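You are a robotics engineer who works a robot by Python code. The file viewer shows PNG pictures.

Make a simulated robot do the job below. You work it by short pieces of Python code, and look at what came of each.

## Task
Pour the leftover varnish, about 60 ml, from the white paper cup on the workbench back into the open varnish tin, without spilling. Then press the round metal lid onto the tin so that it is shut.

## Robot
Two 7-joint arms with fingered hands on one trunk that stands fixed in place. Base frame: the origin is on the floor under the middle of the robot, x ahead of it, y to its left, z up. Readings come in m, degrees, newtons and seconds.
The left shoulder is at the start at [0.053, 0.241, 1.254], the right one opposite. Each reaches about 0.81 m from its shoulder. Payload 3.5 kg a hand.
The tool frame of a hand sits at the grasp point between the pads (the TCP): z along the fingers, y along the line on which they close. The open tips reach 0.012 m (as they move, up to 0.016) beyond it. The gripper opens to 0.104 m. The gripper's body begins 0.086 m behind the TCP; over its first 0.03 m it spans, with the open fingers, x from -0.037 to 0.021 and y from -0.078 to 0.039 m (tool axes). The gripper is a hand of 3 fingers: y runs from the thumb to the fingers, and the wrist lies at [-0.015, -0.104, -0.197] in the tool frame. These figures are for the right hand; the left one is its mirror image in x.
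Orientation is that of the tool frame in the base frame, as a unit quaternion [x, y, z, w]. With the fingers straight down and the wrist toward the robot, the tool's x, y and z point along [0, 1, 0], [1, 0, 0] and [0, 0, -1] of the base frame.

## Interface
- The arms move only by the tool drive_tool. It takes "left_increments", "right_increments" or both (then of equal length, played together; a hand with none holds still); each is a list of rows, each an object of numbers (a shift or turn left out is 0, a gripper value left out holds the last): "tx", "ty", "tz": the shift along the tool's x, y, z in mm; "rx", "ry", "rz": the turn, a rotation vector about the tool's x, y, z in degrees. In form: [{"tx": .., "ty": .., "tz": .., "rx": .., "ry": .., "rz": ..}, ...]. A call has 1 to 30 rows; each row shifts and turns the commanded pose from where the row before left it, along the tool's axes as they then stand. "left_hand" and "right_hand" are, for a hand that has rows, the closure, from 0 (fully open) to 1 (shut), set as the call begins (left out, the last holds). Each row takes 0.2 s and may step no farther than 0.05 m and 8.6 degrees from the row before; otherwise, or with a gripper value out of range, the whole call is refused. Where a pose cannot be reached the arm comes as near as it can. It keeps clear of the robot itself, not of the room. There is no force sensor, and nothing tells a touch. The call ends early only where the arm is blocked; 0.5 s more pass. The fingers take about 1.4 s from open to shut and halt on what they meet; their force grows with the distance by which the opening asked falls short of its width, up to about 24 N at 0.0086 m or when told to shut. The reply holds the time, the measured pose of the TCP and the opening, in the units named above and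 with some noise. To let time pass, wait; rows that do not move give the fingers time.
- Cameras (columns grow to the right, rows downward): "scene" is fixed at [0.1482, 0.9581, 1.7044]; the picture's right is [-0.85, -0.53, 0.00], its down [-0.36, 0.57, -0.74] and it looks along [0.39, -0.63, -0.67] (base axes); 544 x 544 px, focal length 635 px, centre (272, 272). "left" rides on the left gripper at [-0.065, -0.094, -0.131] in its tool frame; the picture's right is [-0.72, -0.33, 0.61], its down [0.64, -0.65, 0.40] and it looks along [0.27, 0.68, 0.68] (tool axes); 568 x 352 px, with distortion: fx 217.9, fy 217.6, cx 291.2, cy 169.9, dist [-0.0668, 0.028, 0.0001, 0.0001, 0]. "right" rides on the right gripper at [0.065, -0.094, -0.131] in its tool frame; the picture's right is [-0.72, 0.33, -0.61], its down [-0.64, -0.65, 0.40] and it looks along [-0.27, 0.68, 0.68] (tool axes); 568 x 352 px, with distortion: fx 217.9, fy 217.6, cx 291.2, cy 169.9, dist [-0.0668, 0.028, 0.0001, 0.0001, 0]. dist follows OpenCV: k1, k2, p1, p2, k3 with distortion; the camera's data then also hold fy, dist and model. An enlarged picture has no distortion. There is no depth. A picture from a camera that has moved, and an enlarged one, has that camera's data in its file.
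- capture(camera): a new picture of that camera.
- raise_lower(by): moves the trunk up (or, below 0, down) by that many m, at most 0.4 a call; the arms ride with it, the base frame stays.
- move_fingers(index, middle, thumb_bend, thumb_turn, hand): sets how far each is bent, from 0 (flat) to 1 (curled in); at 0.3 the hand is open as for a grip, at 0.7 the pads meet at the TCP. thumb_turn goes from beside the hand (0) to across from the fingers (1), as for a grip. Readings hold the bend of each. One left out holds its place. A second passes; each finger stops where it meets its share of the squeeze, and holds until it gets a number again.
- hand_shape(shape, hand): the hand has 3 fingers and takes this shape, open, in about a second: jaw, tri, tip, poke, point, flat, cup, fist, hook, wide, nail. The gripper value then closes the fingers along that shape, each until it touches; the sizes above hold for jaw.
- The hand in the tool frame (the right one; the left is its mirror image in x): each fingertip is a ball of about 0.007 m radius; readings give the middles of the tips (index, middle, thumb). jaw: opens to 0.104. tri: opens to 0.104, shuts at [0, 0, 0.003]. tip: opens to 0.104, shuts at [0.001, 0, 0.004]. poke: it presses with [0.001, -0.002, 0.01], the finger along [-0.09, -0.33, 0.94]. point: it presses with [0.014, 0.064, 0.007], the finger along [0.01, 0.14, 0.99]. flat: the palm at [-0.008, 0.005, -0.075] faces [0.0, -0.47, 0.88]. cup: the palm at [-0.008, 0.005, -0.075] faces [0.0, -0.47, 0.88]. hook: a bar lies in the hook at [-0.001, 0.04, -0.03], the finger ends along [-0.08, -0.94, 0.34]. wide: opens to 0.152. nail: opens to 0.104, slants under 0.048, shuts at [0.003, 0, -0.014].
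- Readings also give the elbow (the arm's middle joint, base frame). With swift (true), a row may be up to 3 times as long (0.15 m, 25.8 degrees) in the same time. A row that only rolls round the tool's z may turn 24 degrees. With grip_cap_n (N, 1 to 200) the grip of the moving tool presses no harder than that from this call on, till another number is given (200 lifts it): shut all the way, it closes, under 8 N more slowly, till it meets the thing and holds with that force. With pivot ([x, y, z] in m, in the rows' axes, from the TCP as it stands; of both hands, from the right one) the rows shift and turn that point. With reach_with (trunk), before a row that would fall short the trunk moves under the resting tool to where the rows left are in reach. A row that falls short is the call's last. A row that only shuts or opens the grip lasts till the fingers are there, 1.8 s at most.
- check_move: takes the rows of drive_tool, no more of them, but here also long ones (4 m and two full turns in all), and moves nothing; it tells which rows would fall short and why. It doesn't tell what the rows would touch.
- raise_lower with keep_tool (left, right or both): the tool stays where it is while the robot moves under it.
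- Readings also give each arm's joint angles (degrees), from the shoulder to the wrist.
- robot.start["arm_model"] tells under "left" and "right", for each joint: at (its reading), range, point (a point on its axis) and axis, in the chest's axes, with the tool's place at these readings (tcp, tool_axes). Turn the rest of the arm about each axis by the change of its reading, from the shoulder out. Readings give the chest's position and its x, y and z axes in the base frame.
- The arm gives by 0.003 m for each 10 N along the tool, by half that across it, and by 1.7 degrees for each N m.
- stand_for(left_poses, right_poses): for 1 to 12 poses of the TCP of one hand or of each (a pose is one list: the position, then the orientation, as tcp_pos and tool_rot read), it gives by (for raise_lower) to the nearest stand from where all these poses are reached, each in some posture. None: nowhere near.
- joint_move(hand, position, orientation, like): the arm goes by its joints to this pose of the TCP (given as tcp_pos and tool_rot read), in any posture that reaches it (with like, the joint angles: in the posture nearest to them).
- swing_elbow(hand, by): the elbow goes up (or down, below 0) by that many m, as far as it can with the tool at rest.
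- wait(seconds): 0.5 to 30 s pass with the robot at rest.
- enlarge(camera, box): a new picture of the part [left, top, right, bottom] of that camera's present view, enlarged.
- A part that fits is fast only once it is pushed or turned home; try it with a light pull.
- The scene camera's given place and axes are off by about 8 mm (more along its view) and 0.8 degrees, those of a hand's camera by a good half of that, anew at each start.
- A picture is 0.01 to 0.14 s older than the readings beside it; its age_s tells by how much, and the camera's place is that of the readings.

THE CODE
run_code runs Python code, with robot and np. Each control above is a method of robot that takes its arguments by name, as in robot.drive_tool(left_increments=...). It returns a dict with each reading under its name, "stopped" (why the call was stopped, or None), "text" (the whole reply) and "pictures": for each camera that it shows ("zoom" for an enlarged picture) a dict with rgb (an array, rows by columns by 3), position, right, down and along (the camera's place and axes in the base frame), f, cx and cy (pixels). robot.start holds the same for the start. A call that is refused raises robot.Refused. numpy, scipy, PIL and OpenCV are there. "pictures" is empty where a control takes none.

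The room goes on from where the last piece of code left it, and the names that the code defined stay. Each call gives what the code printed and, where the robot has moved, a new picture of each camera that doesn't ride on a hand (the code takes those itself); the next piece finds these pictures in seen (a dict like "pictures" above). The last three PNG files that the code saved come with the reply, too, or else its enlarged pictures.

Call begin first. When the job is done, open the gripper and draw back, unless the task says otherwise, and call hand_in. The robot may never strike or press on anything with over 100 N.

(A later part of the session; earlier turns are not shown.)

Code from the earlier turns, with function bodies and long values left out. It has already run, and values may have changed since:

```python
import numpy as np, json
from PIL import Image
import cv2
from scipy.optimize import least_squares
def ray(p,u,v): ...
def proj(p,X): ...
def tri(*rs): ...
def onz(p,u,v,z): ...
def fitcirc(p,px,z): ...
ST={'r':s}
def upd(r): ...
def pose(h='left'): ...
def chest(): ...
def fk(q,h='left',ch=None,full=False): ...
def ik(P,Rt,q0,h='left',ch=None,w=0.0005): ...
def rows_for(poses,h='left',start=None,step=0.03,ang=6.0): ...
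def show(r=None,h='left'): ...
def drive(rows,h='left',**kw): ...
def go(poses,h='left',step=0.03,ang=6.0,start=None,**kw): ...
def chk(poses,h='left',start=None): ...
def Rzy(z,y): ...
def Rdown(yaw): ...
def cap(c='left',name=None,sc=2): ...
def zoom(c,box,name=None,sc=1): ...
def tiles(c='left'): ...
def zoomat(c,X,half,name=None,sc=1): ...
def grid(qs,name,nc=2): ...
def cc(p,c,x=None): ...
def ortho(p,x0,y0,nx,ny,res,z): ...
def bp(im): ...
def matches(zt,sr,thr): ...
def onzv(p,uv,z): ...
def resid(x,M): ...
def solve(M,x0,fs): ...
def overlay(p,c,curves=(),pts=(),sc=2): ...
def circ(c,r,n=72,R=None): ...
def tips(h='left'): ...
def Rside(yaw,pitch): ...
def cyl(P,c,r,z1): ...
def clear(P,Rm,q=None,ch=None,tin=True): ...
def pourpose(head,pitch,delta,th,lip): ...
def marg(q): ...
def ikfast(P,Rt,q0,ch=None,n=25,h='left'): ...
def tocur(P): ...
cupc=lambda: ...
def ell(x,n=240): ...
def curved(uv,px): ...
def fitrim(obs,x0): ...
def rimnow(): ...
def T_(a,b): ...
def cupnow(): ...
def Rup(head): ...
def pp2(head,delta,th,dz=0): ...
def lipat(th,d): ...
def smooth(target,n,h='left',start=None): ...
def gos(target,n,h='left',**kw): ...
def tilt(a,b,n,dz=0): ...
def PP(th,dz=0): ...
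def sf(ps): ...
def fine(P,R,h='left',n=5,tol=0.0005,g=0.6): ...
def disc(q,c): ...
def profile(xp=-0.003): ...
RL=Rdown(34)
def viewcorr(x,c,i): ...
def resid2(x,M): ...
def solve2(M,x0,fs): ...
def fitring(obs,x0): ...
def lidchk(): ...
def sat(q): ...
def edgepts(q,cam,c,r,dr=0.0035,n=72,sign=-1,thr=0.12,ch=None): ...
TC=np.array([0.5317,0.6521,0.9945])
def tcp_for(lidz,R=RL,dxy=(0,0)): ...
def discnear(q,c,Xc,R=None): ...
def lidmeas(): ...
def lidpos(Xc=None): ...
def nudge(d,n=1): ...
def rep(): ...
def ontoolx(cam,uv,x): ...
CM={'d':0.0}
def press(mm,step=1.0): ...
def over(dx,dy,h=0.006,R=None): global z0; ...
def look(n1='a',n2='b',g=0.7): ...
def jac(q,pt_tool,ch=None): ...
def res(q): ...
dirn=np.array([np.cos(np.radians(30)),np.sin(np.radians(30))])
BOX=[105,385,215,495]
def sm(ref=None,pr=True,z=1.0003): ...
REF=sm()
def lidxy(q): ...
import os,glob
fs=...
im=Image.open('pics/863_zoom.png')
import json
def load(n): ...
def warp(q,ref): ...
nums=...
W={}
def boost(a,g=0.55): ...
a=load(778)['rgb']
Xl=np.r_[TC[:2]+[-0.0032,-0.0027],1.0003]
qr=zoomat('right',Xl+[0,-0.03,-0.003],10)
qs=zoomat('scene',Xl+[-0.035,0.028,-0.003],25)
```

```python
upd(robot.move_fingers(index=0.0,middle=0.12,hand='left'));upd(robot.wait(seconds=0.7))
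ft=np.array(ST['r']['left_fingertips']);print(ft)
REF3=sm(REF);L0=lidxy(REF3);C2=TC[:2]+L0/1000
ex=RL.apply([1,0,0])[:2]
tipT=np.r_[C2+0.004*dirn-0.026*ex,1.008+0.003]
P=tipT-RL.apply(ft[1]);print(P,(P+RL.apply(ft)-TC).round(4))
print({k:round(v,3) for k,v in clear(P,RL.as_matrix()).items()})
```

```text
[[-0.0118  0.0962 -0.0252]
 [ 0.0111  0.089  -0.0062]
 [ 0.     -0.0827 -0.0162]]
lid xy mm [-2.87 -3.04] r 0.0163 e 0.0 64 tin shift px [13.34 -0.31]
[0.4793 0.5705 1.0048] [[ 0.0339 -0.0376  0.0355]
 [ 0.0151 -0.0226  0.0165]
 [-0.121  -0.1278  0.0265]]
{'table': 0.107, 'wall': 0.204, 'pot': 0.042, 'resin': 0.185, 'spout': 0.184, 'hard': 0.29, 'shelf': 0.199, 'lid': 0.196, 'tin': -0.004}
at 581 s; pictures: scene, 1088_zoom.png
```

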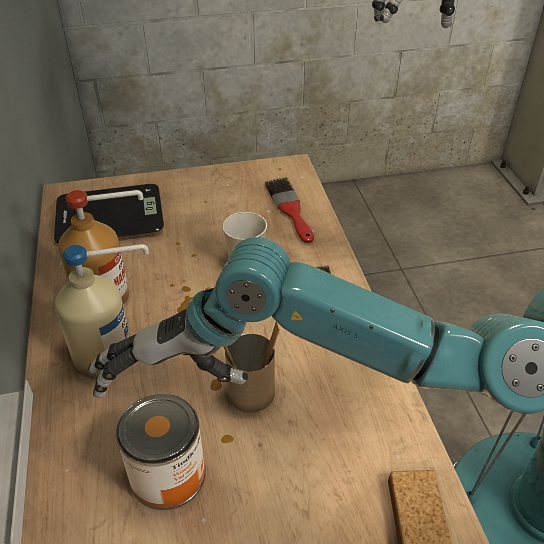

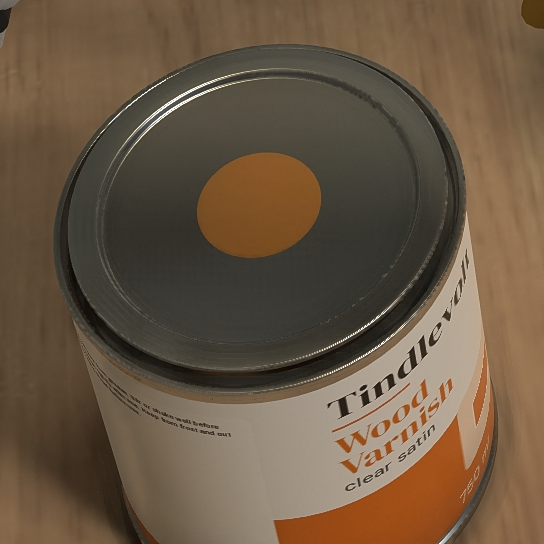

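```python
tipT=np.r_[C2+0.024*dirn,1.008+0.004]
P=tipT-RL.apply(ft[1]);print(P)
go([(P+[0,0,0.03],RL),(P+[0,0,0.01],RL),(P,RL)],step=0.012)
z0=pose()[0].copy();CM['d']=0.0
for i in range(4):
    r=drive([dict(tz=1.0)]*2);CM['d']+=2
    print(CM['d'],((z0-pose()[0])*1000).round(1),tips()[1].round(4),r['left_fingertips'][1])
q=sm(REF3)
t=tips();qr=zoomat('right',t[1],14)
Image.fromarray(q['rgb']).save('a.png');Image.fromarray(qr['rgb']).resize((1136,702),Image.LANCZOS).save('c.png')
```

```text
[0.482  0.6021 1.0058]
err mm [-0.2341  1.3146 -1.5   ] deg 0.26
t 582.6 stop None pos [0.4818, 0.6034, 1.0043] rot [0.469, 0.883, 0.001, -0.002] gap 0.1652 q [20.2, 51.7, 2.4, 77.2, 33.9, -67.0, 23.8] elb [0.1173, 0.475, 1.1657] chest [0.0182, -0.0007, 1.3361]
2.0 [-0.4  1.8  1.8] [0.5497 0.6606 1.009 ] [0.0111, 0.089, -0.0062]
4.0 [-0.6 -0.6  4.1] [0.5499 0.663  1.0068] [0.0111, 0.089, -0.0062]
6.0 [0.6 0.6 5.1] [0.5485 0.6619 1.0062] [0.0111, 0.089, -0.0062]
8.0 [ 0.1 -1.1  7.4] [0.5515 0.6637 1.0062] [0.0102, 0.0911, -0.0081]
lid xy mm [-2.86 -3.05] r 0.0162 e 0.0 64 tin shift px [-0.04  0.01]
at 586 s; pictures: scene, a.png, c.png
```

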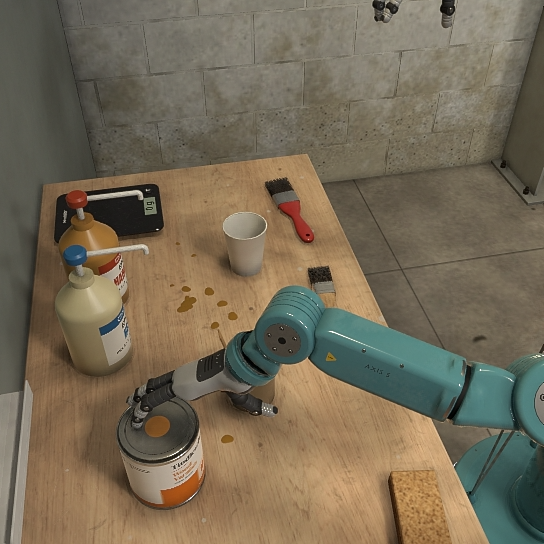

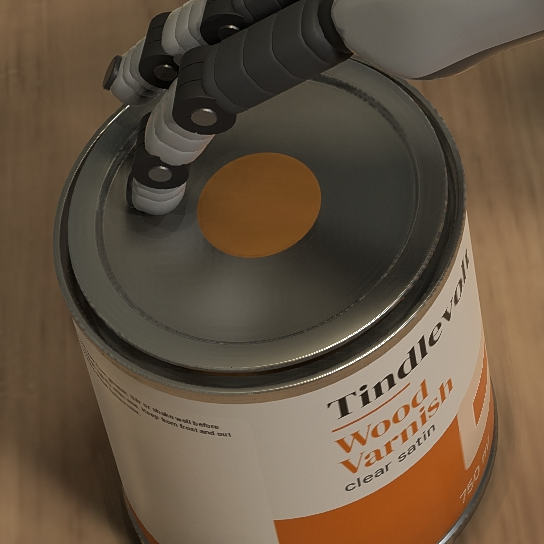

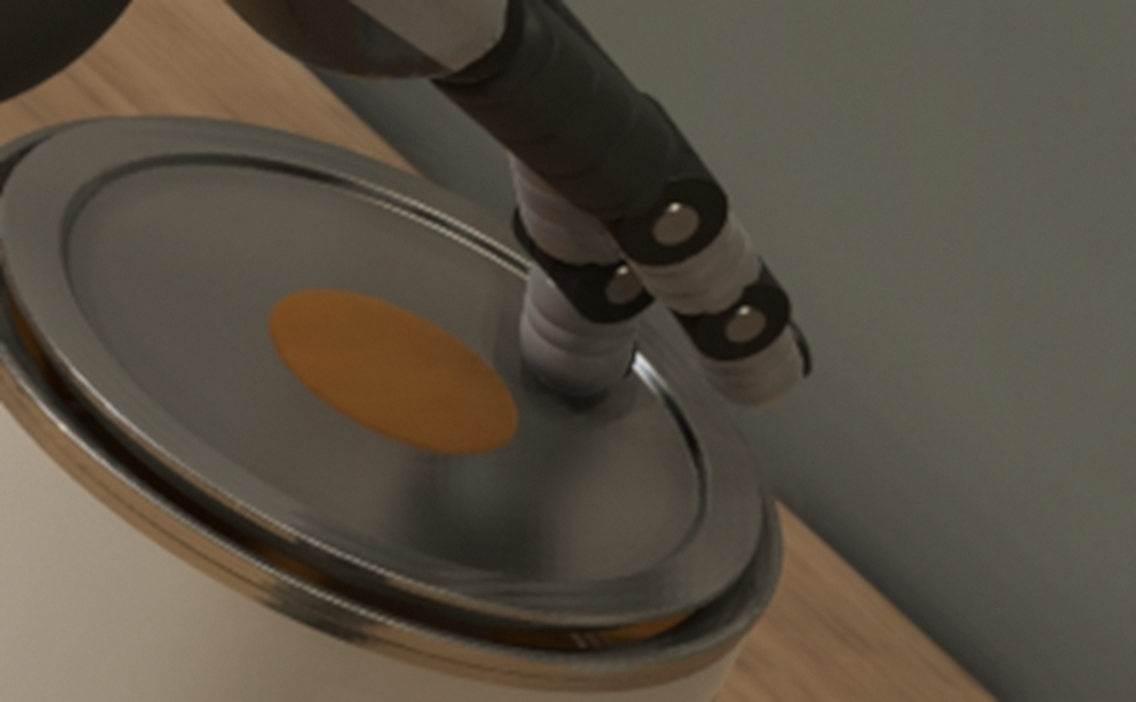

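```python
drive([dict(tz=1.0)]*2)
for i in range(5):
    r=drive([dict(tx=0.5)]*3)
    print(i+1,RL.inv().apply(pose()[0]-z0).round(4)*1000,tips()[1].round(4),r['left_fingertips'][1],end=' ');q=sm(REF3)
    if np.linalg.norm(lidxy(q)-L0)>1.2: break
Image.fromarray(np.hstack([REF3['rgb'],q['rgb']])).save('a.png')
```

```text
1 [0.4 1.7 5.1] [0.5507 0.6632 1.0055] [0.0112, 0.0889, -0.0041] lid xy mm [-2.86 -3.02] r 0.0163 e 0.0 64 tin shift px [-0.08  0.02]
2 [1.  1.5 5.2] [0.5516 0.6647 1.0062] [0.0112, 0.0907, -0.0051] lid xy mm [-2.87 -3.03] r 0.0163 e 0.0 64 tin shift px [-0.09  0.05]
3 [1.9 1.3 5. ] [0.5507 0.6655 1.0069] [0.0114, 0.0907, -0.0058] lid xy mm [-2.86 -3.04] r 0.0163 e 0.0 64 tin shift px [-0.02  0.02]
4 [5.8 1.1 5.4] [0.5485 0.6686 1.0061] [0.0114, 0.0907, -0.0058] lid xy mm [-2.87 -3.  ] r 0.0163 e 0.0 64 tin shift px [0.02 0.04]
5 [ 7.6 -0.4  7.4] [0.5454 0.6712 1.0059] [0.0134, 0.0911, -0.0078] lid xy mm [-2.89 -2.99] r 0.0163 e 0.0 64 tin shift px [0.05 0.04]
at 592 s; pictures: scene, a.png
```

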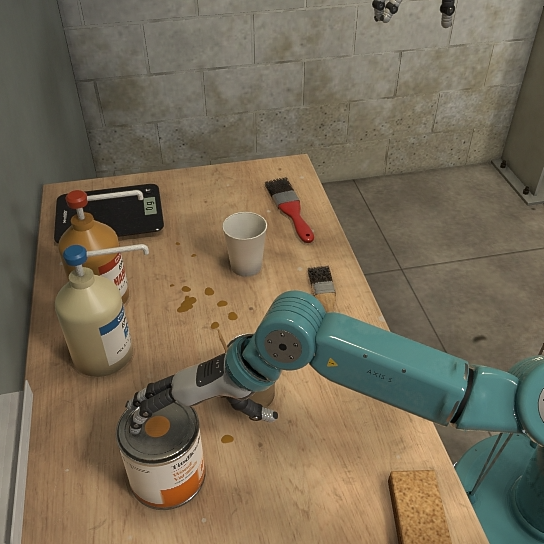

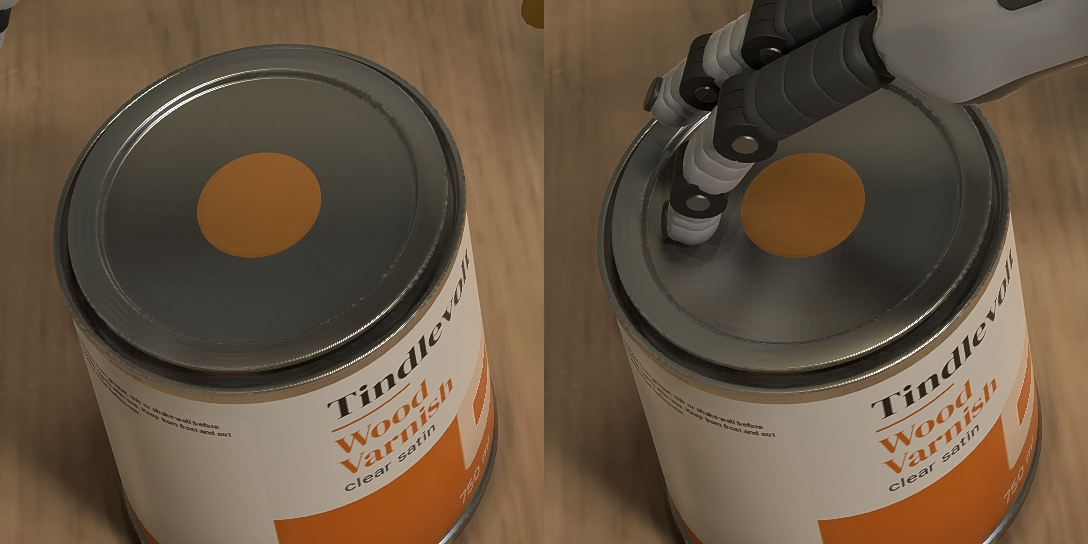

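```python
def st(tag):
    p,rr=pose();print(tag,'pos tool',(RL.inv().apply(p-z0)*1000).round(1),'rot',np.degrees((RL.inv()*rr).as_rotvec()).round(2),ST['r']['left_fingertips'][1],ST['r']['left_joint angles'],ST['r']['chest axes'][1][2],ST['r']['chest axes'][2][0])
st('cmd10')
for c in (12,14,16):
    drive([dict(tz=1.0)]*2);st('cmd%d'%c)
for c in (12,8,4,0,-4,-8):
    drive([dict(tz=-2.0)]*2);st('cmd%d'%c)
q=sm(REF3)
```

```text
cmd10 pos tool [ 7.6 -0.4  7.4] rot [-0.65  0.48  0.21] [0.0134, 0.0911, -0.0078] [18.9, 51.8, 3.2, 76.1, 34.3, -64.5, 22.6] 0.0003 0.0471
cmd12 pos tool [8.6 2.5 5.7] rot [-1.32  0.44 -0.21] [0.0104, 0.0897, -0.0046] [18.5, 51.8, 3.4, 76.5, 33.6, -64.2, 23.4] 0.0003 0.0468
cmd14 pos tool [7.9 1.  8. ] rot [-1.83  0.46 -0.05] [0.0113, 0.0899, -0.0059] [18.3, 51.6, 3.4, 76.3, 33.4, -63.6, 23.3] 0.0008 0.0464
cmd16 pos tool [7.8 1.9 8.2] rot [-1.94  0.51 -0.05] [0.0102, 0.0896, -0.0072] [18.1, 51.5, 3.5, 76.4, 33.2, -63.3, 23.5] 0.0008 0.0465
cmd12 pos tool [8.1 1.4 8.1] rot [-1.38  0.34 -0.21] [0.0103, 0.0902, -0.0069] [18.4, 51.6, 3.4, 76.3, 33.5, -63.9, 23.4] 0.0004 0.0468
cmd8 pos tool [7.1 2.6 4.7] rot [-1.01  0.54  0.05] [0.0112, 0.088, -0.0051] [19.1, 51.8, 3.2, 76.0, 33.9, -64.5, 22.9] 0.0002 0.0472
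cmd4 pos tool [6.7 0.4 2.2] rot [-0.45  0.37  0.05] [0.0117, 0.0879, -0.0042] [19.3, 52.2, 3.2, 76.4, 34.5, -65.7, 22.8] 0.0002 0.0471
cmd0 pos tool [ 8.8  0.7 -0.9] rot [ 0.01  0.26 -0.05] [0.0116, 0.0898, -0.0061] [19.9, 52.4, 3.1, 76.3, 34.9, -66.4, 22.6] 0.0 0.0473
cmd-4 pos tool [ 8.   1.  -3.7] rot [-0.09  0.31 -0.05] [0.011, 0.0888, -0.0059] [19.9, 52.6, 3.2, 76.7, 35.0, -66.9, 22.7] 0.0 0.0472
cmd-8 pos tool [ 6.5  0.4 -8.8] rot [-0.09  0.31 -0.05] [0.011, 0.0888, -0.0059] [20.2, 52.9, 3.3, 77.1, 35.2, -67.5, 22.8] 0.0 0.0472
lid xy mm [-2.86 -2.99] r 0.0163 e 0.0 64 tin shift px [-0.05  0.03]
at 600 s; pictures: scene, 1120_zoom.png
```

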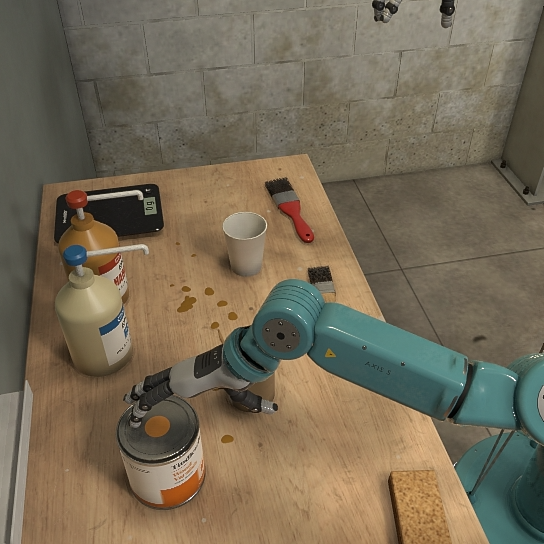

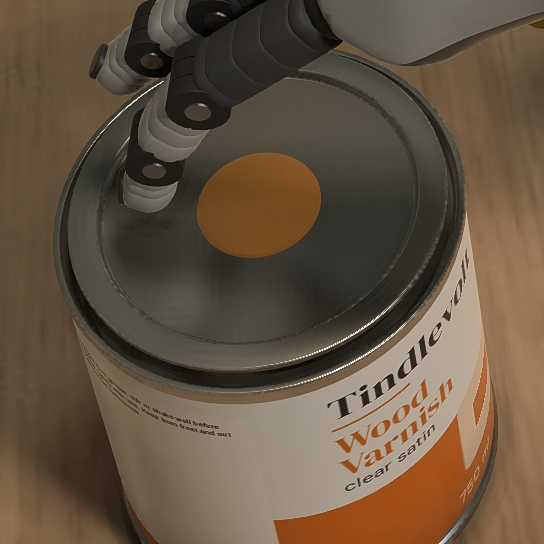

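```python
def warp2(q,ref):
    def Km(p): return np.array([[p['f'],0,p['cx']-0.5],[0,p['f'],p['cy']-0.5],[0,0,1]])
    def Mm(p): return np.c_[p['right'],p['down'],p['along']]
    H=Km(ref)@np.linalg.inv(Mm(ref))@Mm(q)@np.linalg.inv(Km(q))
    return cv2.warpPerspective(q['rgb'],H,ref['rgb'].shape[1::-1],flags=cv2.INTER_CUBIC)
R0=load(873);print(R0['f'],R0['position'],R0['rgb'].shape)
def reg(a,b,box):
    l,t,r_,bt=box
    A=cv2.cvtColor(a,cv2.COLOR_RGB2GRAY).astype(np.float32);B=cv2.cvtColor(b,cv2.COLOR_RGB2GRAY).astype(np.float32)
    tp=A[t:bt,l:r_];res=cv2.matchTemplate(B,tp,cv2.TM_CCOEFF_NORMED);_,mx,_,(x,y)=cv2.minMaxLoc(res)
    fx=0.5*(res[y,x-1]-res[y,x+1])/(res[y,x-1]-2*res[y,x]+res[y,x+1]);fy=0.5*(res[y-1,x]-res[y+1,x])/(res[y-1,x]-2*res[y,x]+res[y+1,x])
    return np.array([x+fx-l,y+fy-t]),mx
def dc(a):
    hsv=cv2.cvtColor(a,cv2.COLOR_RGB2HSV);m=(hsv[...,1]>110).astype(np.uint8);m[:120]=0;m[225:]=0;m[:,:225]=0;m[:,355:]=0
    n,lab,stt,cen=cv2.connectedComponentsWithStats(m);k=1+stt[1:,4].argmax();return cen[k],stt[k,4]
c0,_=dc(R0['rgb']);ims=[]
for n in (821,865,873,948,952,965,973,992,1001):
    q=load(n)
    if q['rgb'].shape[1]!=568: print(n,'skip');continue
    w=warp2(q,R0);s1,m1=reg(R0['rgb'],w,(262,288,375,338));s2,m2=reg(R0['rgb'],w,(112,195,160,255));c,ar=dc(w)
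    print(n,'text',s1.round(2),round(m1,2),'logo',s2.round(2),round(m2,2),'disc',(c-c0).round(2),ar,'rel',(c-c0-(s1+s2)/2).round(2))
    if n in (873,992): ims.append(boost(w[80:320,110:450]))
print('px per mm',R0['f']/np.linalg.norm(R0['position']-TC)/1000)
print('1mm up',(proj(R0,TC+[0,0,0.001])-proj(R0,TC)).round(2),'1mm x',(proj(R0,TC+[0.001,0,0])-proj(R0,TC)).round(2),'1mm y',(proj(R0,TC+[0,0.001,0])-proj(R0,TC)).round(2))
Image.fromarray(np.vstack(ims)).resize((1020,1440),Image.LANCZOS).save('a.png')
```

```text
1797.0 [ 0.3852 -0.0522  1.4439] (351, 568, 3)
821 text [ 0.24 -0.41] 0.95 logo [ 0.05 -0.1 ] 1.0 disc [6.02 0.68] 3262 rel [5.87 0.93]
865 text [-0.23  0.26] 0.97 logo [-0.1  0.1] 0.99 disc [-0.25  0.2 ] 3267 rel [-0.08  0.02]
873 text [-0. -0.] 1.0 logo [-0. -0.] 1.0 disc [0. 0.] 3273 rel [0. 0.]
948 text [-4.13  3.32] 0.97 logo [-4.16  3.19] 0.99 disc [-3.01  2.27] 3280 rel [ 1.14 -0.98]
952 text [-4.07  3.31] 0.97 logo [-4.18  3.17] 0.99 disc [-3.05  2.28] 3275 rel [ 1.08 -0.96]
965 text [-1.73 -0.42] 0.92 logo [-2.02  0.19] 0.99 disc [5.31 1.98] 2668 rel [7.18 2.1 ]
973 text [ 3.17 -1.73] 0.94 logo [ 3.95 -1.02] 1.0 disc [12.42  1.8 ] 2500 rel [8.86 3.17]
992 text [-2.24  4.27] 0.97 logo [-2.07  4.31] 0.99 disc [-0.94  3.5 ] 3254 rel [ 1.22 -0.79]
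1001 text [-1.92  4.5 ] 0.94 logo [-2.14  4.65] 0.99 disc [-0.91  3.71] 3255 rel [ 1.12 -0.87]
px per mm 2.11857780638484
1mm up [[ 0.8  -1.97]] 1mm x [[2.66 0.97]] 1mm y [[-0.05 -1.46]]
at 600 s; pictures: a.png
```

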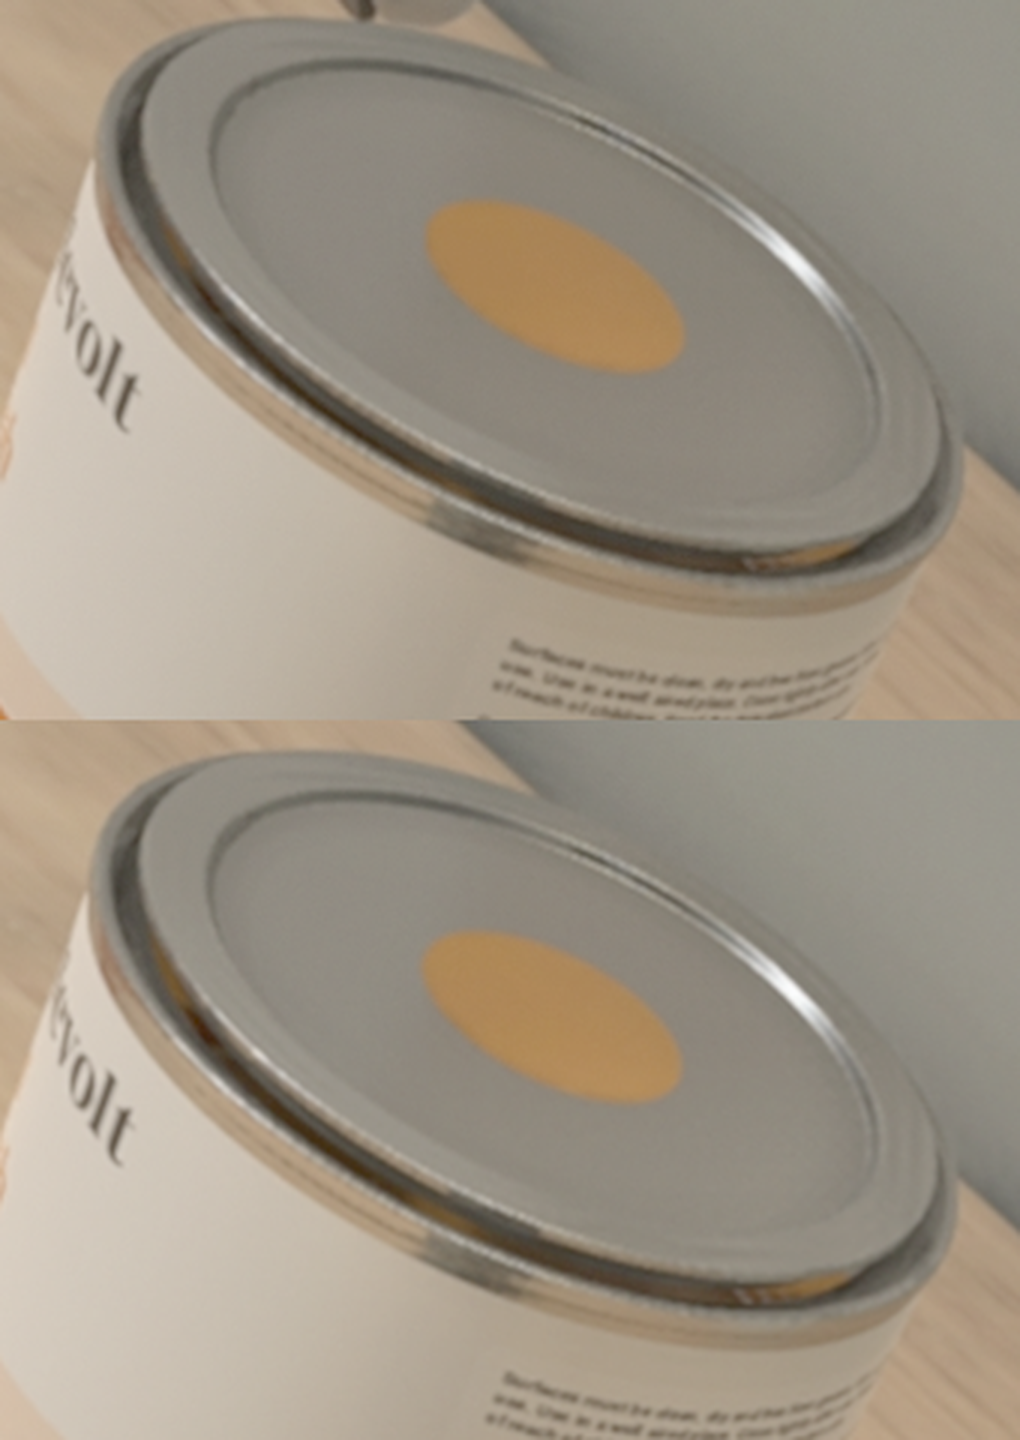

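```python
nudge([0,0,0.05],4)
TC0=TC.copy();TC=TC0+[-0.0032,-0.0026,0]
p,_=pose();go([(np.array([0.514,0.631,1.065]),RL)],step=0.015)
upd(robot.move_fingers(index=1.0,middle=1.0,hand='left'));upd(robot.wait(seconds=1.5));print(ST['r']['left_fingertips'],ST['r']['left_bend'])
REF4=sm(REF)
def lidrob(q):
    c=cc(q,'scene');ps=edgepts(q,c,np.r_[TC[:2],1.0003],0.016,dr=0.005,n=96,thr=0.18)
    pw=np.array([onz(c,u,v,1.0003) for u,v in ps])[:,:2]
    return ((least_squares(lambda x: np.linalg.norm(pw-x,axis=1)*1000-16.27,TC[:2],x_scale=0.001,loss='cauchy',f_scale=0.1).x-TC[:2])*1000).round(2)
print(lidrob(REF4))
```

```text
err mm [-0.1  0.1  2. ] deg 0.42
t 602.1 stop None pos [0.5139, 0.6311, 1.067] rot [0.469, 0.883, -0.003, 0.002] gap 0.1652 q [38.4, 52.8, -3.1, 65.2, 35.7, -71.4, 15.6] elb [0.1661, 0.4797, 1.2014] chest [0.0171, -0.0015, 1.3359]
[[-0.0054, -0.0122, -0.0207], [0.0104, -0.0202, -0.0361], [-0.0001, -0.0833, -0.0146]] [0.82, 0.89, 0.01, 1.0]
lid xy mm [ 0.34 -0.4 ] r 0.0163 e 0.0 64 tin shift px [13.27 -0.27]
[ 0.33 -0.38]
at 605 s; pictures: scene, 1126_zoom.png
```

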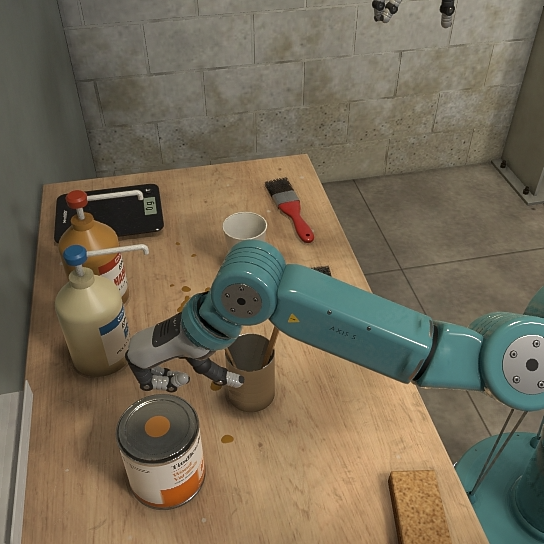

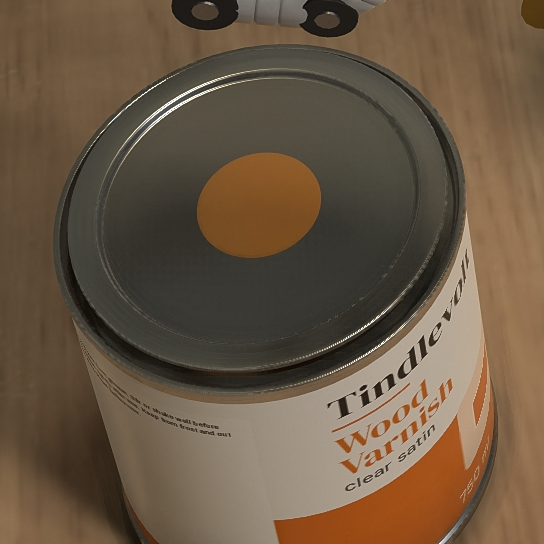

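```python
upd(robot.hand_shape(shape='fist',hand='left'));upd(robot.wait(seconds=1.0));print(ST['r']['left_fingertips'],ST['r']['left_bend'])
upd(robot.move_fingers(thumb_bend=0.1,thumb_turn=1.0,hand='left'));upd(robot.wait(seconds=1.5));print(ST['r']['left_fingertips'],ST['r']['left_bend'])
p,_=pose();qs=zoomat('scene',p+[0,0,0.0],70,'a',1);qr=zoomat('right',p+[0,0,0.0],30,'b',2)
```

```text
[[-0.0043, -0.005, -0.0574], [0.0097, -0.0071, -0.0576], [-0.0203, 0.018, -0.0194]] [1.0, 1.0, 0.85, 0.85]
[[-0.0043, -0.005, -0.0574], [0.0097, -0.0071, -0.0576], [-0.0007, -0.0742, -0.0053]] [1.0, 1.0, 0.05, 0.99]
at 610 s; pictures: scene, a.png, b.png
```

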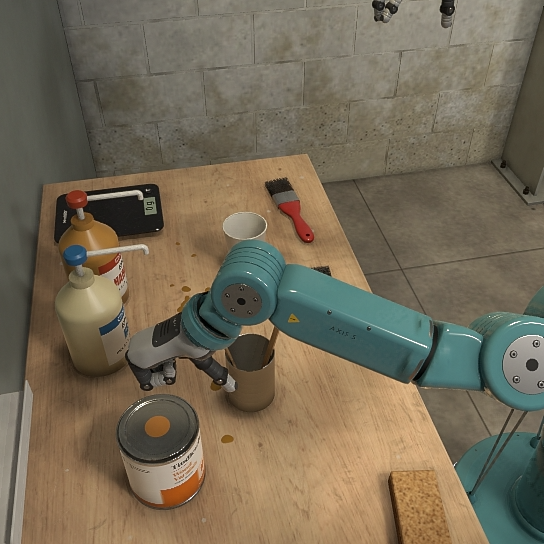

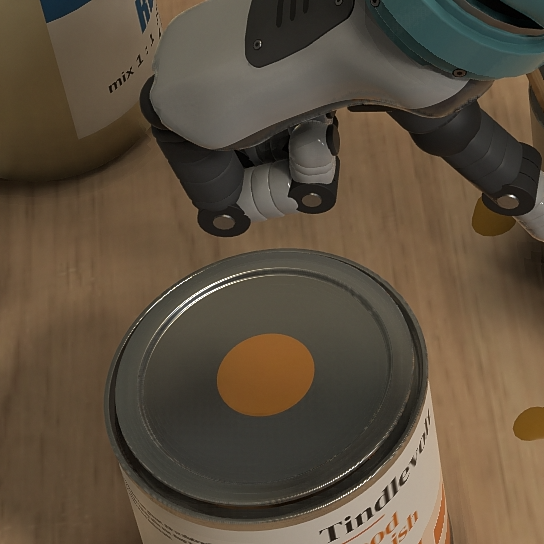

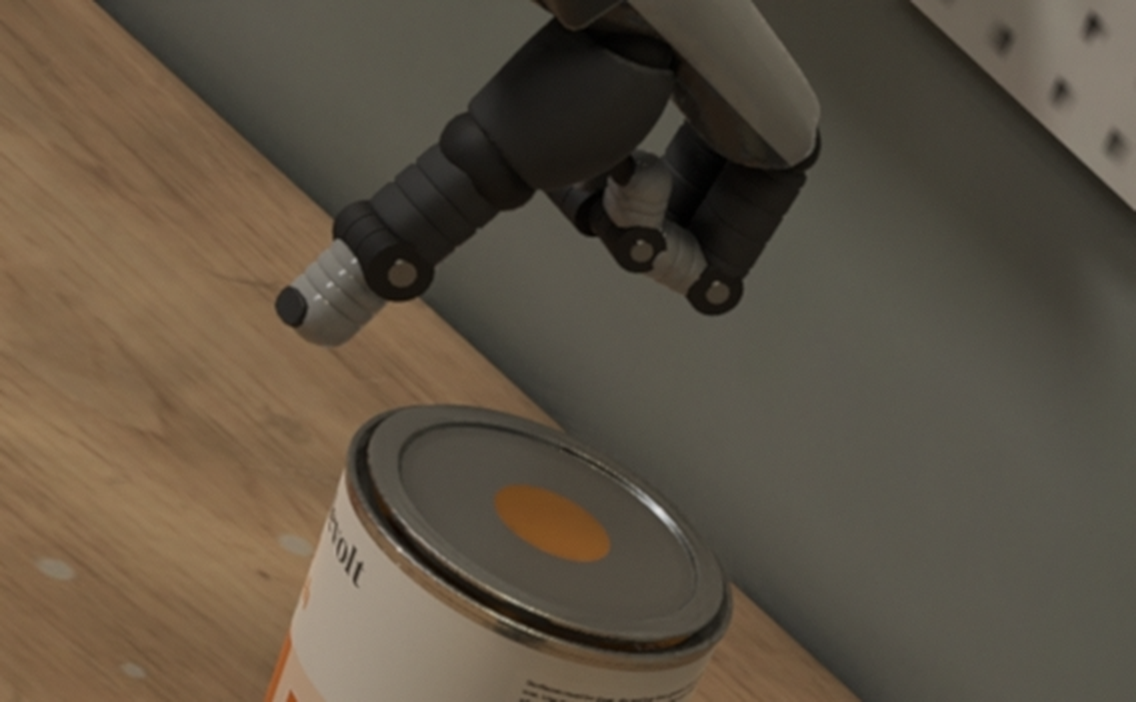

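```python
over(-0.004,0.0)
def pl(mm,step=1.0):
    r=press(mm,step);q=zoom('scene',BOX);print('     lid',lidrob(q),'trunk',r['chest axes'][1][2]);return r,q
r,q=pl(9);r,q=pl(4)
while True:
    lag=CM['d']-(z0-pose()[0])[2]*1000
    if lag>22.5 or r['stopped'] or CM['d']>36: break
    r,q=pl(min(4.0,24.0-lag))
print('lag',lag)
upd(robot.wait(seconds=1.5));q=zoom('scene',BOX);print(lidrob(q))
look()
```

```text
err mm [-0.4978 -0.4987 -2.    ] deg 0.66
t 612.4 stop None pos [0.5155, 0.6273, 0.983] rot [0.474, 0.881, 0.0, -0.003] gap 0.0725 q [34.2, 47.9, -4.0, 57.3, 33.5, -59.4, 14.0] elb [0.1657, 0.4656, 1.1745] chest [0.0168, -0.0015, 1.3359]
fine 1 [-0.4978 -0.3987 -0.    ] 0.26
cmd 9.0 meas 5.6 xy [0.9 1.6] rot [-0.25  0.26  0.05] K [ 2.6 -2.3  7.5] None [1.0, 1.0, 0.05, 0.99] [[-0.0043, -0.005, -0.0574], [0.0091, -0.0065, -0.0583]]
     lid [ 0.27 -0.44] trunk 0.0003
cmd 13.0 meas 6.4 xy [-0.3  2.4] rot [-0.72 -0.14 -0.31] K [ 1.1 -1.4  6.9] None [1.0, 1.0, 0.05, 0.99] [[-0.0043, -0.005, -0.0574], [0.0091, -0.0065, -0.0583]]
     lid [ 0.27 -0.42] trunk 0.0008
cmd 17.0 meas 6.9 xy [1.8 2.2] rot [-1.18 -0.02 -0.21] K [ 3.  -1.7  6.6] None [1.0, 1.0, 0.05, 0.99] [[-0.0043, -0.005, -0.0574], [0.0095, -0.008, -0.0591]]
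     lid [ 0.29 -0.41] trunk 0.001
cmd 21.0 meas 7.1 xy [2.2 2.6] rot [-1.54  0.04 -0.21] K [ 3.3 -1.4  6.5] None [1.0, 1.0, 0.05, 0.99] [[-0.0043, -0.005, -0.0574], [0.0095, -0.008, -0.0591]]
     lid [ 0.31 -0.39] trunk 0.0017
cmd 25.0 meas 6.7 xy [2.5 2.7] rot [-1.99  0.15 -0.21] K [ 3.5 -1.5  7.1] None [1.0, 1.0, 0.05, 0.99] [[-0.0043, -0.005, -0.0574], [0.0095, -0.008, -0.0591]]
     lid [ 0.29 -0.42] trunk 0.0018
cmd 29.0 meas 6.4 xy [3.2 3.4] rot [-2.46  0.01 -0.31] K [ 4.  -0.8  7.5] None [1.0, 1.0, 0.05, 0.99] [[-0.0043, -0.005, -0.0574], [0.0098, -0.0084, -0.0601]]
     lid [ 0.32 -0.39] trunk 0.0022
lag 22.600000000000037
[ 0.34 -0.41]
at 622 s; pictures: scene, a.png, b.png
```

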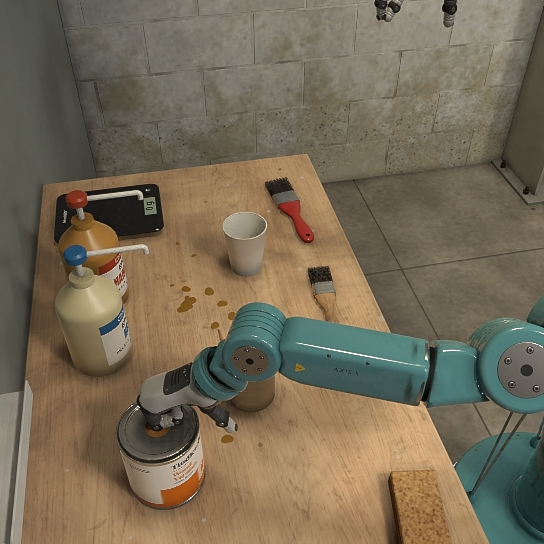

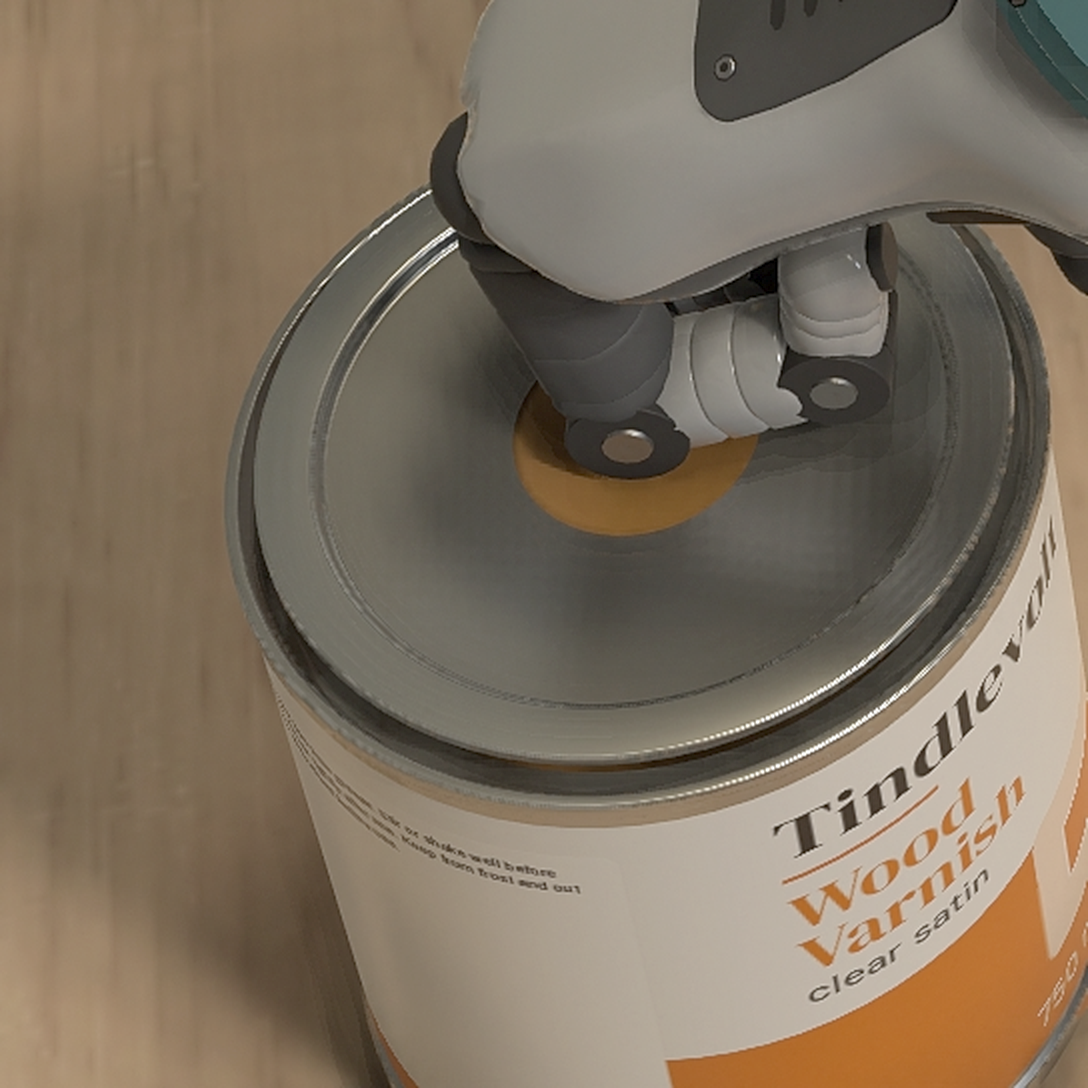

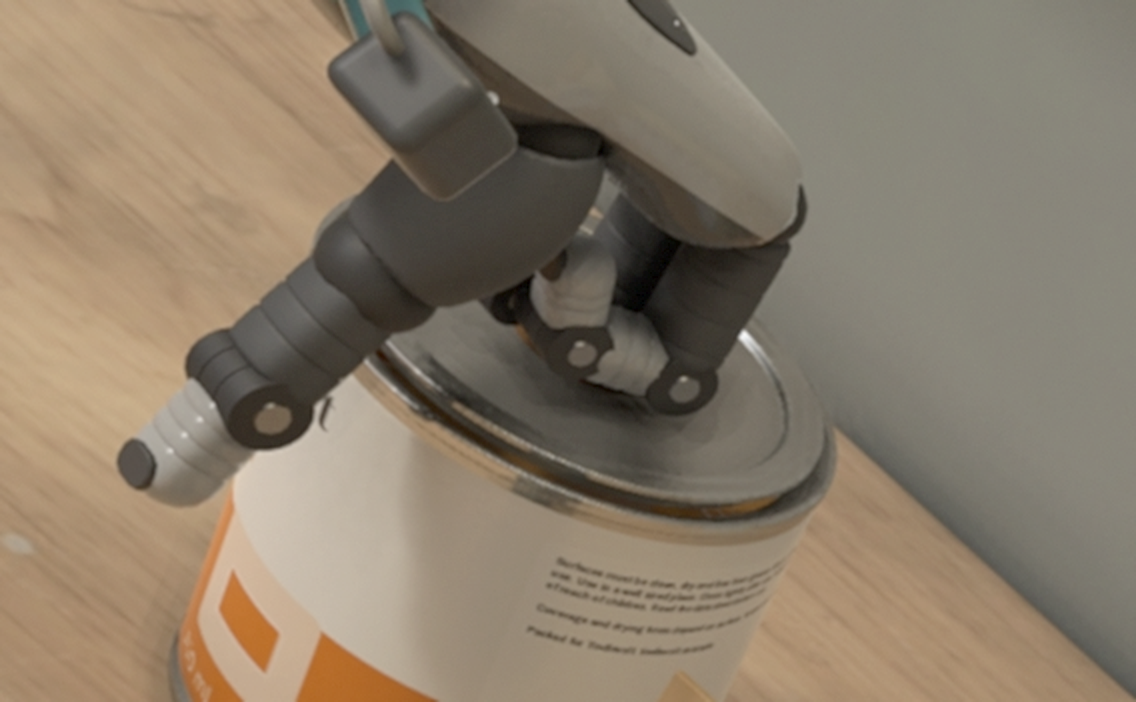

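```python
r,q=pl(2.0);lag=CM['d']-(z0-pose()[0])[2]*1000;print('lag',lag)
if lag<25.0 and not r['stopped']:
    r,q=pl(round(26.0-lag,1));print('lag',CM['d']-(z0-pose()[0])[2]*1000)
upd(robot.wait(seconds=1.5));q=zoom('scene',BOX);print(lidrob(q),CM['d']-(z0-pose()[0])[2]*1000)
for mm in (-10,-10,-8,-8): r,q=pl(mm,1.5)
nudge([0,0,0.05],3);q=sm(REF4);print(lidrob(q))
look()
```

```text
cmd 31.0 meas 6.5 xy [3.3 3.5] rot [-2.46  0.01 -0.15] K [ 4.1 -0.8  7.4] None [1.0, 1.0, 0.05, 0.99] [[-0.0043, -0.005, -0.0574], [0.0098, -0.0084, -0.0601]]
     lid [ 0.31 -0.41] trunk 0.0025
lag 24.50000000000005
cmd 32.5 meas 6.7 xy [3.7 3.8] rot [-2.72  0.02 -0.15] K [ 4.4 -0.5  7.3] None [1.0, 1.0, 0.05, 0.99] [[-0.0043, -0.005, -0.0574], [0.0098, -0.0084, -0.0601]]
     lid [ 0.32 -0.4 ] trunk 0.0027
lag 25.79999999999996
[ 0.34 -0.39] 25.79999999999996
cmd 22.5 meas 6.9 xy [2.4 2.5] rot [-1.89  0.1  -0.31] K [ 3.4 -1.6  6.8] None [1.0, 1.0, 0.05, 0.99] [[-0.0043, -0.005, -0.0574], [0.0097, -0.0078, -0.0591]]
     lid [ 0.41 -0.44] trunk 0.0018
cmd 12.5 meas 6.5 xy [0.2 1.1] rot [-0.87  0.07 -0.05] K [ 1.6 -2.8  6.8] None [1.0, 1.0, 0.05, 0.99] [[-0.0043, -0.005, -0.0574], [0.0094, -0.0068, -0.058]]
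     lid [ 0.43 -0.45] trunk 0.0007
cmd 4.5 meas 5.5 xy [-0.8  0.3] rot [ 0.1  -0.05 -0.05] K [ 0.9 -3.4  7.5] None [1.0, 1.0, 0.05, 0.99] [[-0.0043, -0.005, -0.0574], [0.0096, -0.0073, -0.0572]]
     lid [ 0.45 -0.48] trunk 0.0
cmd -3.5 meas -3.9 xy [-0.6  1.1] rot [ 0.1  -0.05 -0.05] K [ 1.1 -2.6 16.9] None [1.0, 1.0, 0.05, 0.99] [[-0.0043, -0.005, -0.0574], [0.0096, -0.0073, -0.0572]]
     lid [ 0.44 -0.45] trunk 0.0
lid xy mm [ 0.43 -0.42] r 0.0163 e 0.0 64 tin shift px [-0.36 -0.05]
[ 0.45 -0.44]
at 631 s; pictures: scene, a.png, b.png
```

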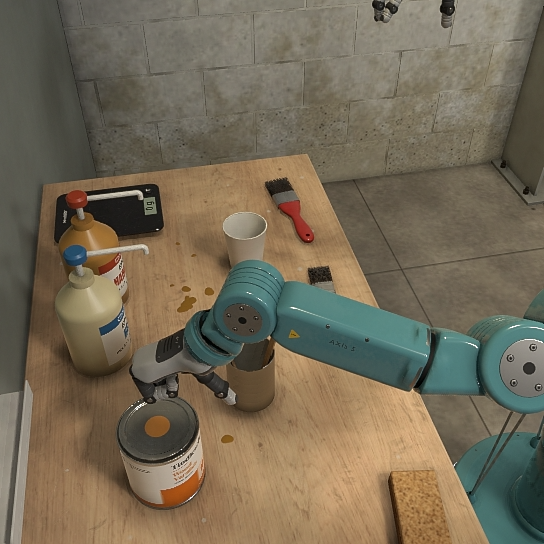

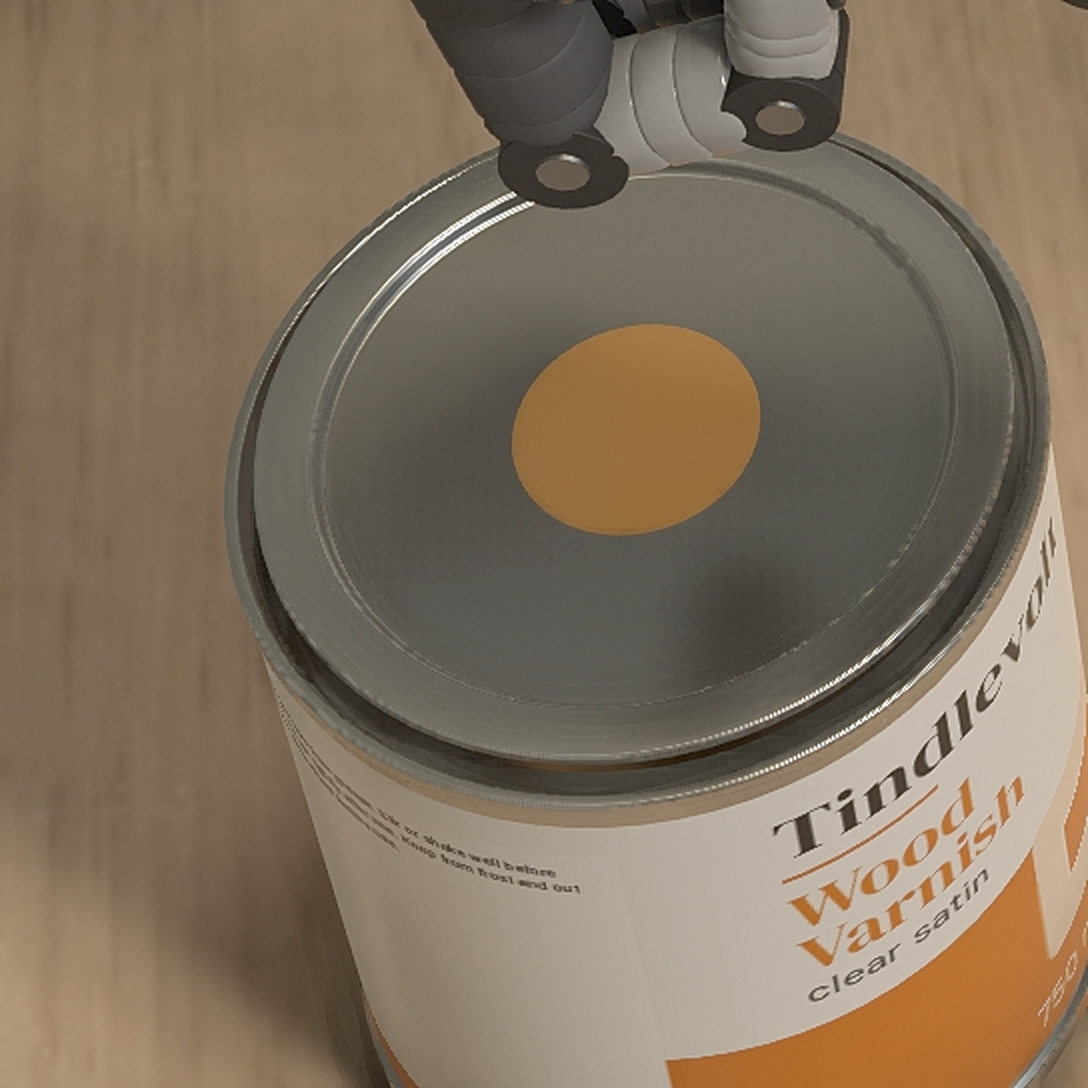

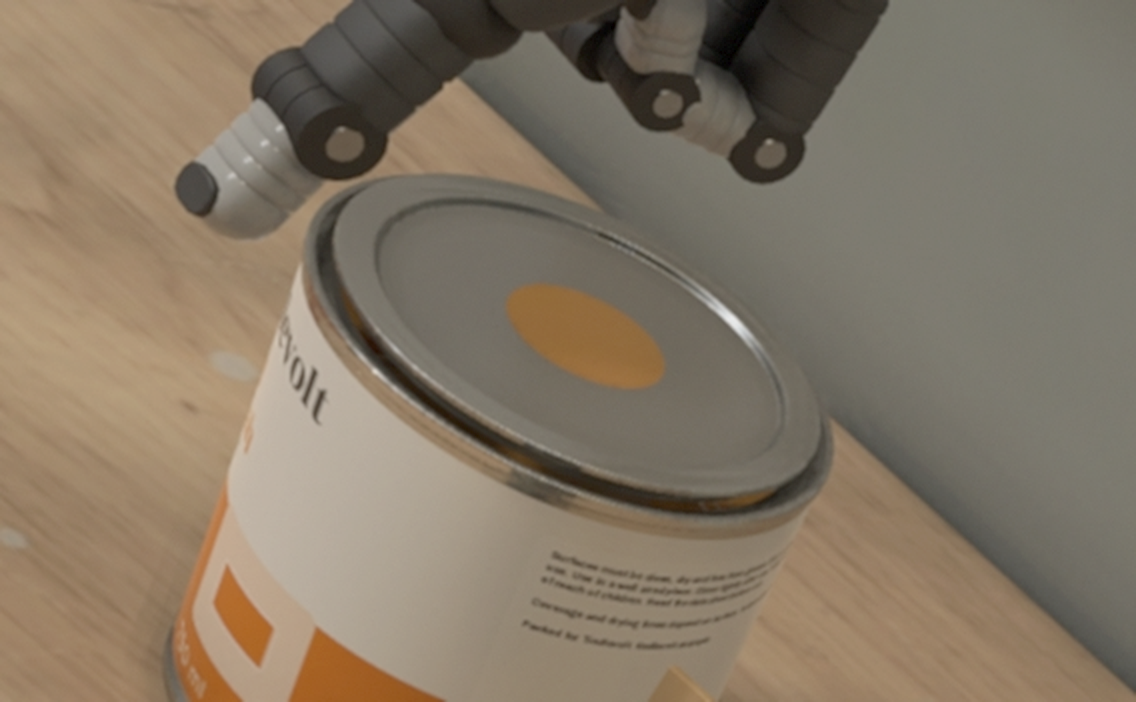

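```python
p,_=pose()
path=[(np.array([p[0],p[1],1.11]),RL),(np.array([0.44,0.56,1.16]),RL),(np.array([0.37,0.46,1.22]),Rdown(20))]
print(chk(path)['text'])
go(path[:1],step=0.02)
upd(robot.hand_shape(shape='jaw',hand='left'));upd(robot.wait(seconds=0.7));print(ST['r']['left_finger_gap'],ST['r']['left_bend'])
go(path[1:],step=0.02,left_hand=0.0)
upd(robot.wait(seconds=2.0))
q=sm(REF4);print(lidrob(q))
s=cap('scene');s0=robot.start['pictures']['scene']['rgb']
Image.fromarray(np.hstack([s0,s['rgb']])).save('a.png')
zoomat('scene',np.array([0.69,0.222,0.95]),60,'b');zoomat('scene',TC-[0,0,0.04],85,'c')
```

```text
every row is in reach
left fingertips at the last pose, as now bent (base frame): [[0.366, 0.452, 1.278], [0.359, 0.466, 1.277], [0.299, 0.432, 1.225]]
every row is in reach
left fingertips at the last pose, as now bent (base frame): [[0.366, 0.452, 1.278], [0.359, 0.466, 1.277], [0.299, 0.432, 1.225]]
err mm [ 0.6 -0.4  2.7] deg 0.13
t 632.5 stop None pos [0.5163, 0.6283, 1.1127] rot [0.469, 0.883, -0.001, 0.0] gap 0.0725 q [43.1, 54.0, -3.2, 67.7, 35.2, -77.7, 15.6] elb [0.1748, 0.4842, 1.217] chest [0.0163, 0.0006, 1.3366]
0.1027 [0.31, 0.3, 0.33, 0.97]
err mm [ 1.2 -0.6 -3.4] deg 0.26
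t 637.2 stop None pos [0.3712, 0.4594, 1.2166] rot [0.574, 0.819, 0.002, -0.001] gap 0.1027 q [5.4, 69.6, 29.9, 126.3, 62.4, -101.4, 38.9] elb [0.0664, 0.527, 1.2393] chest [0.0175, -0.0006, 1.3344]
lid xy mm [ 0.45 -0.45] r 0.0162 e 0.0 64 tin shift px [-0.39 -0.06]
[ 0.45 -0.46]
at 639 s; pictures: scene, a.png, b.png, c.png
```

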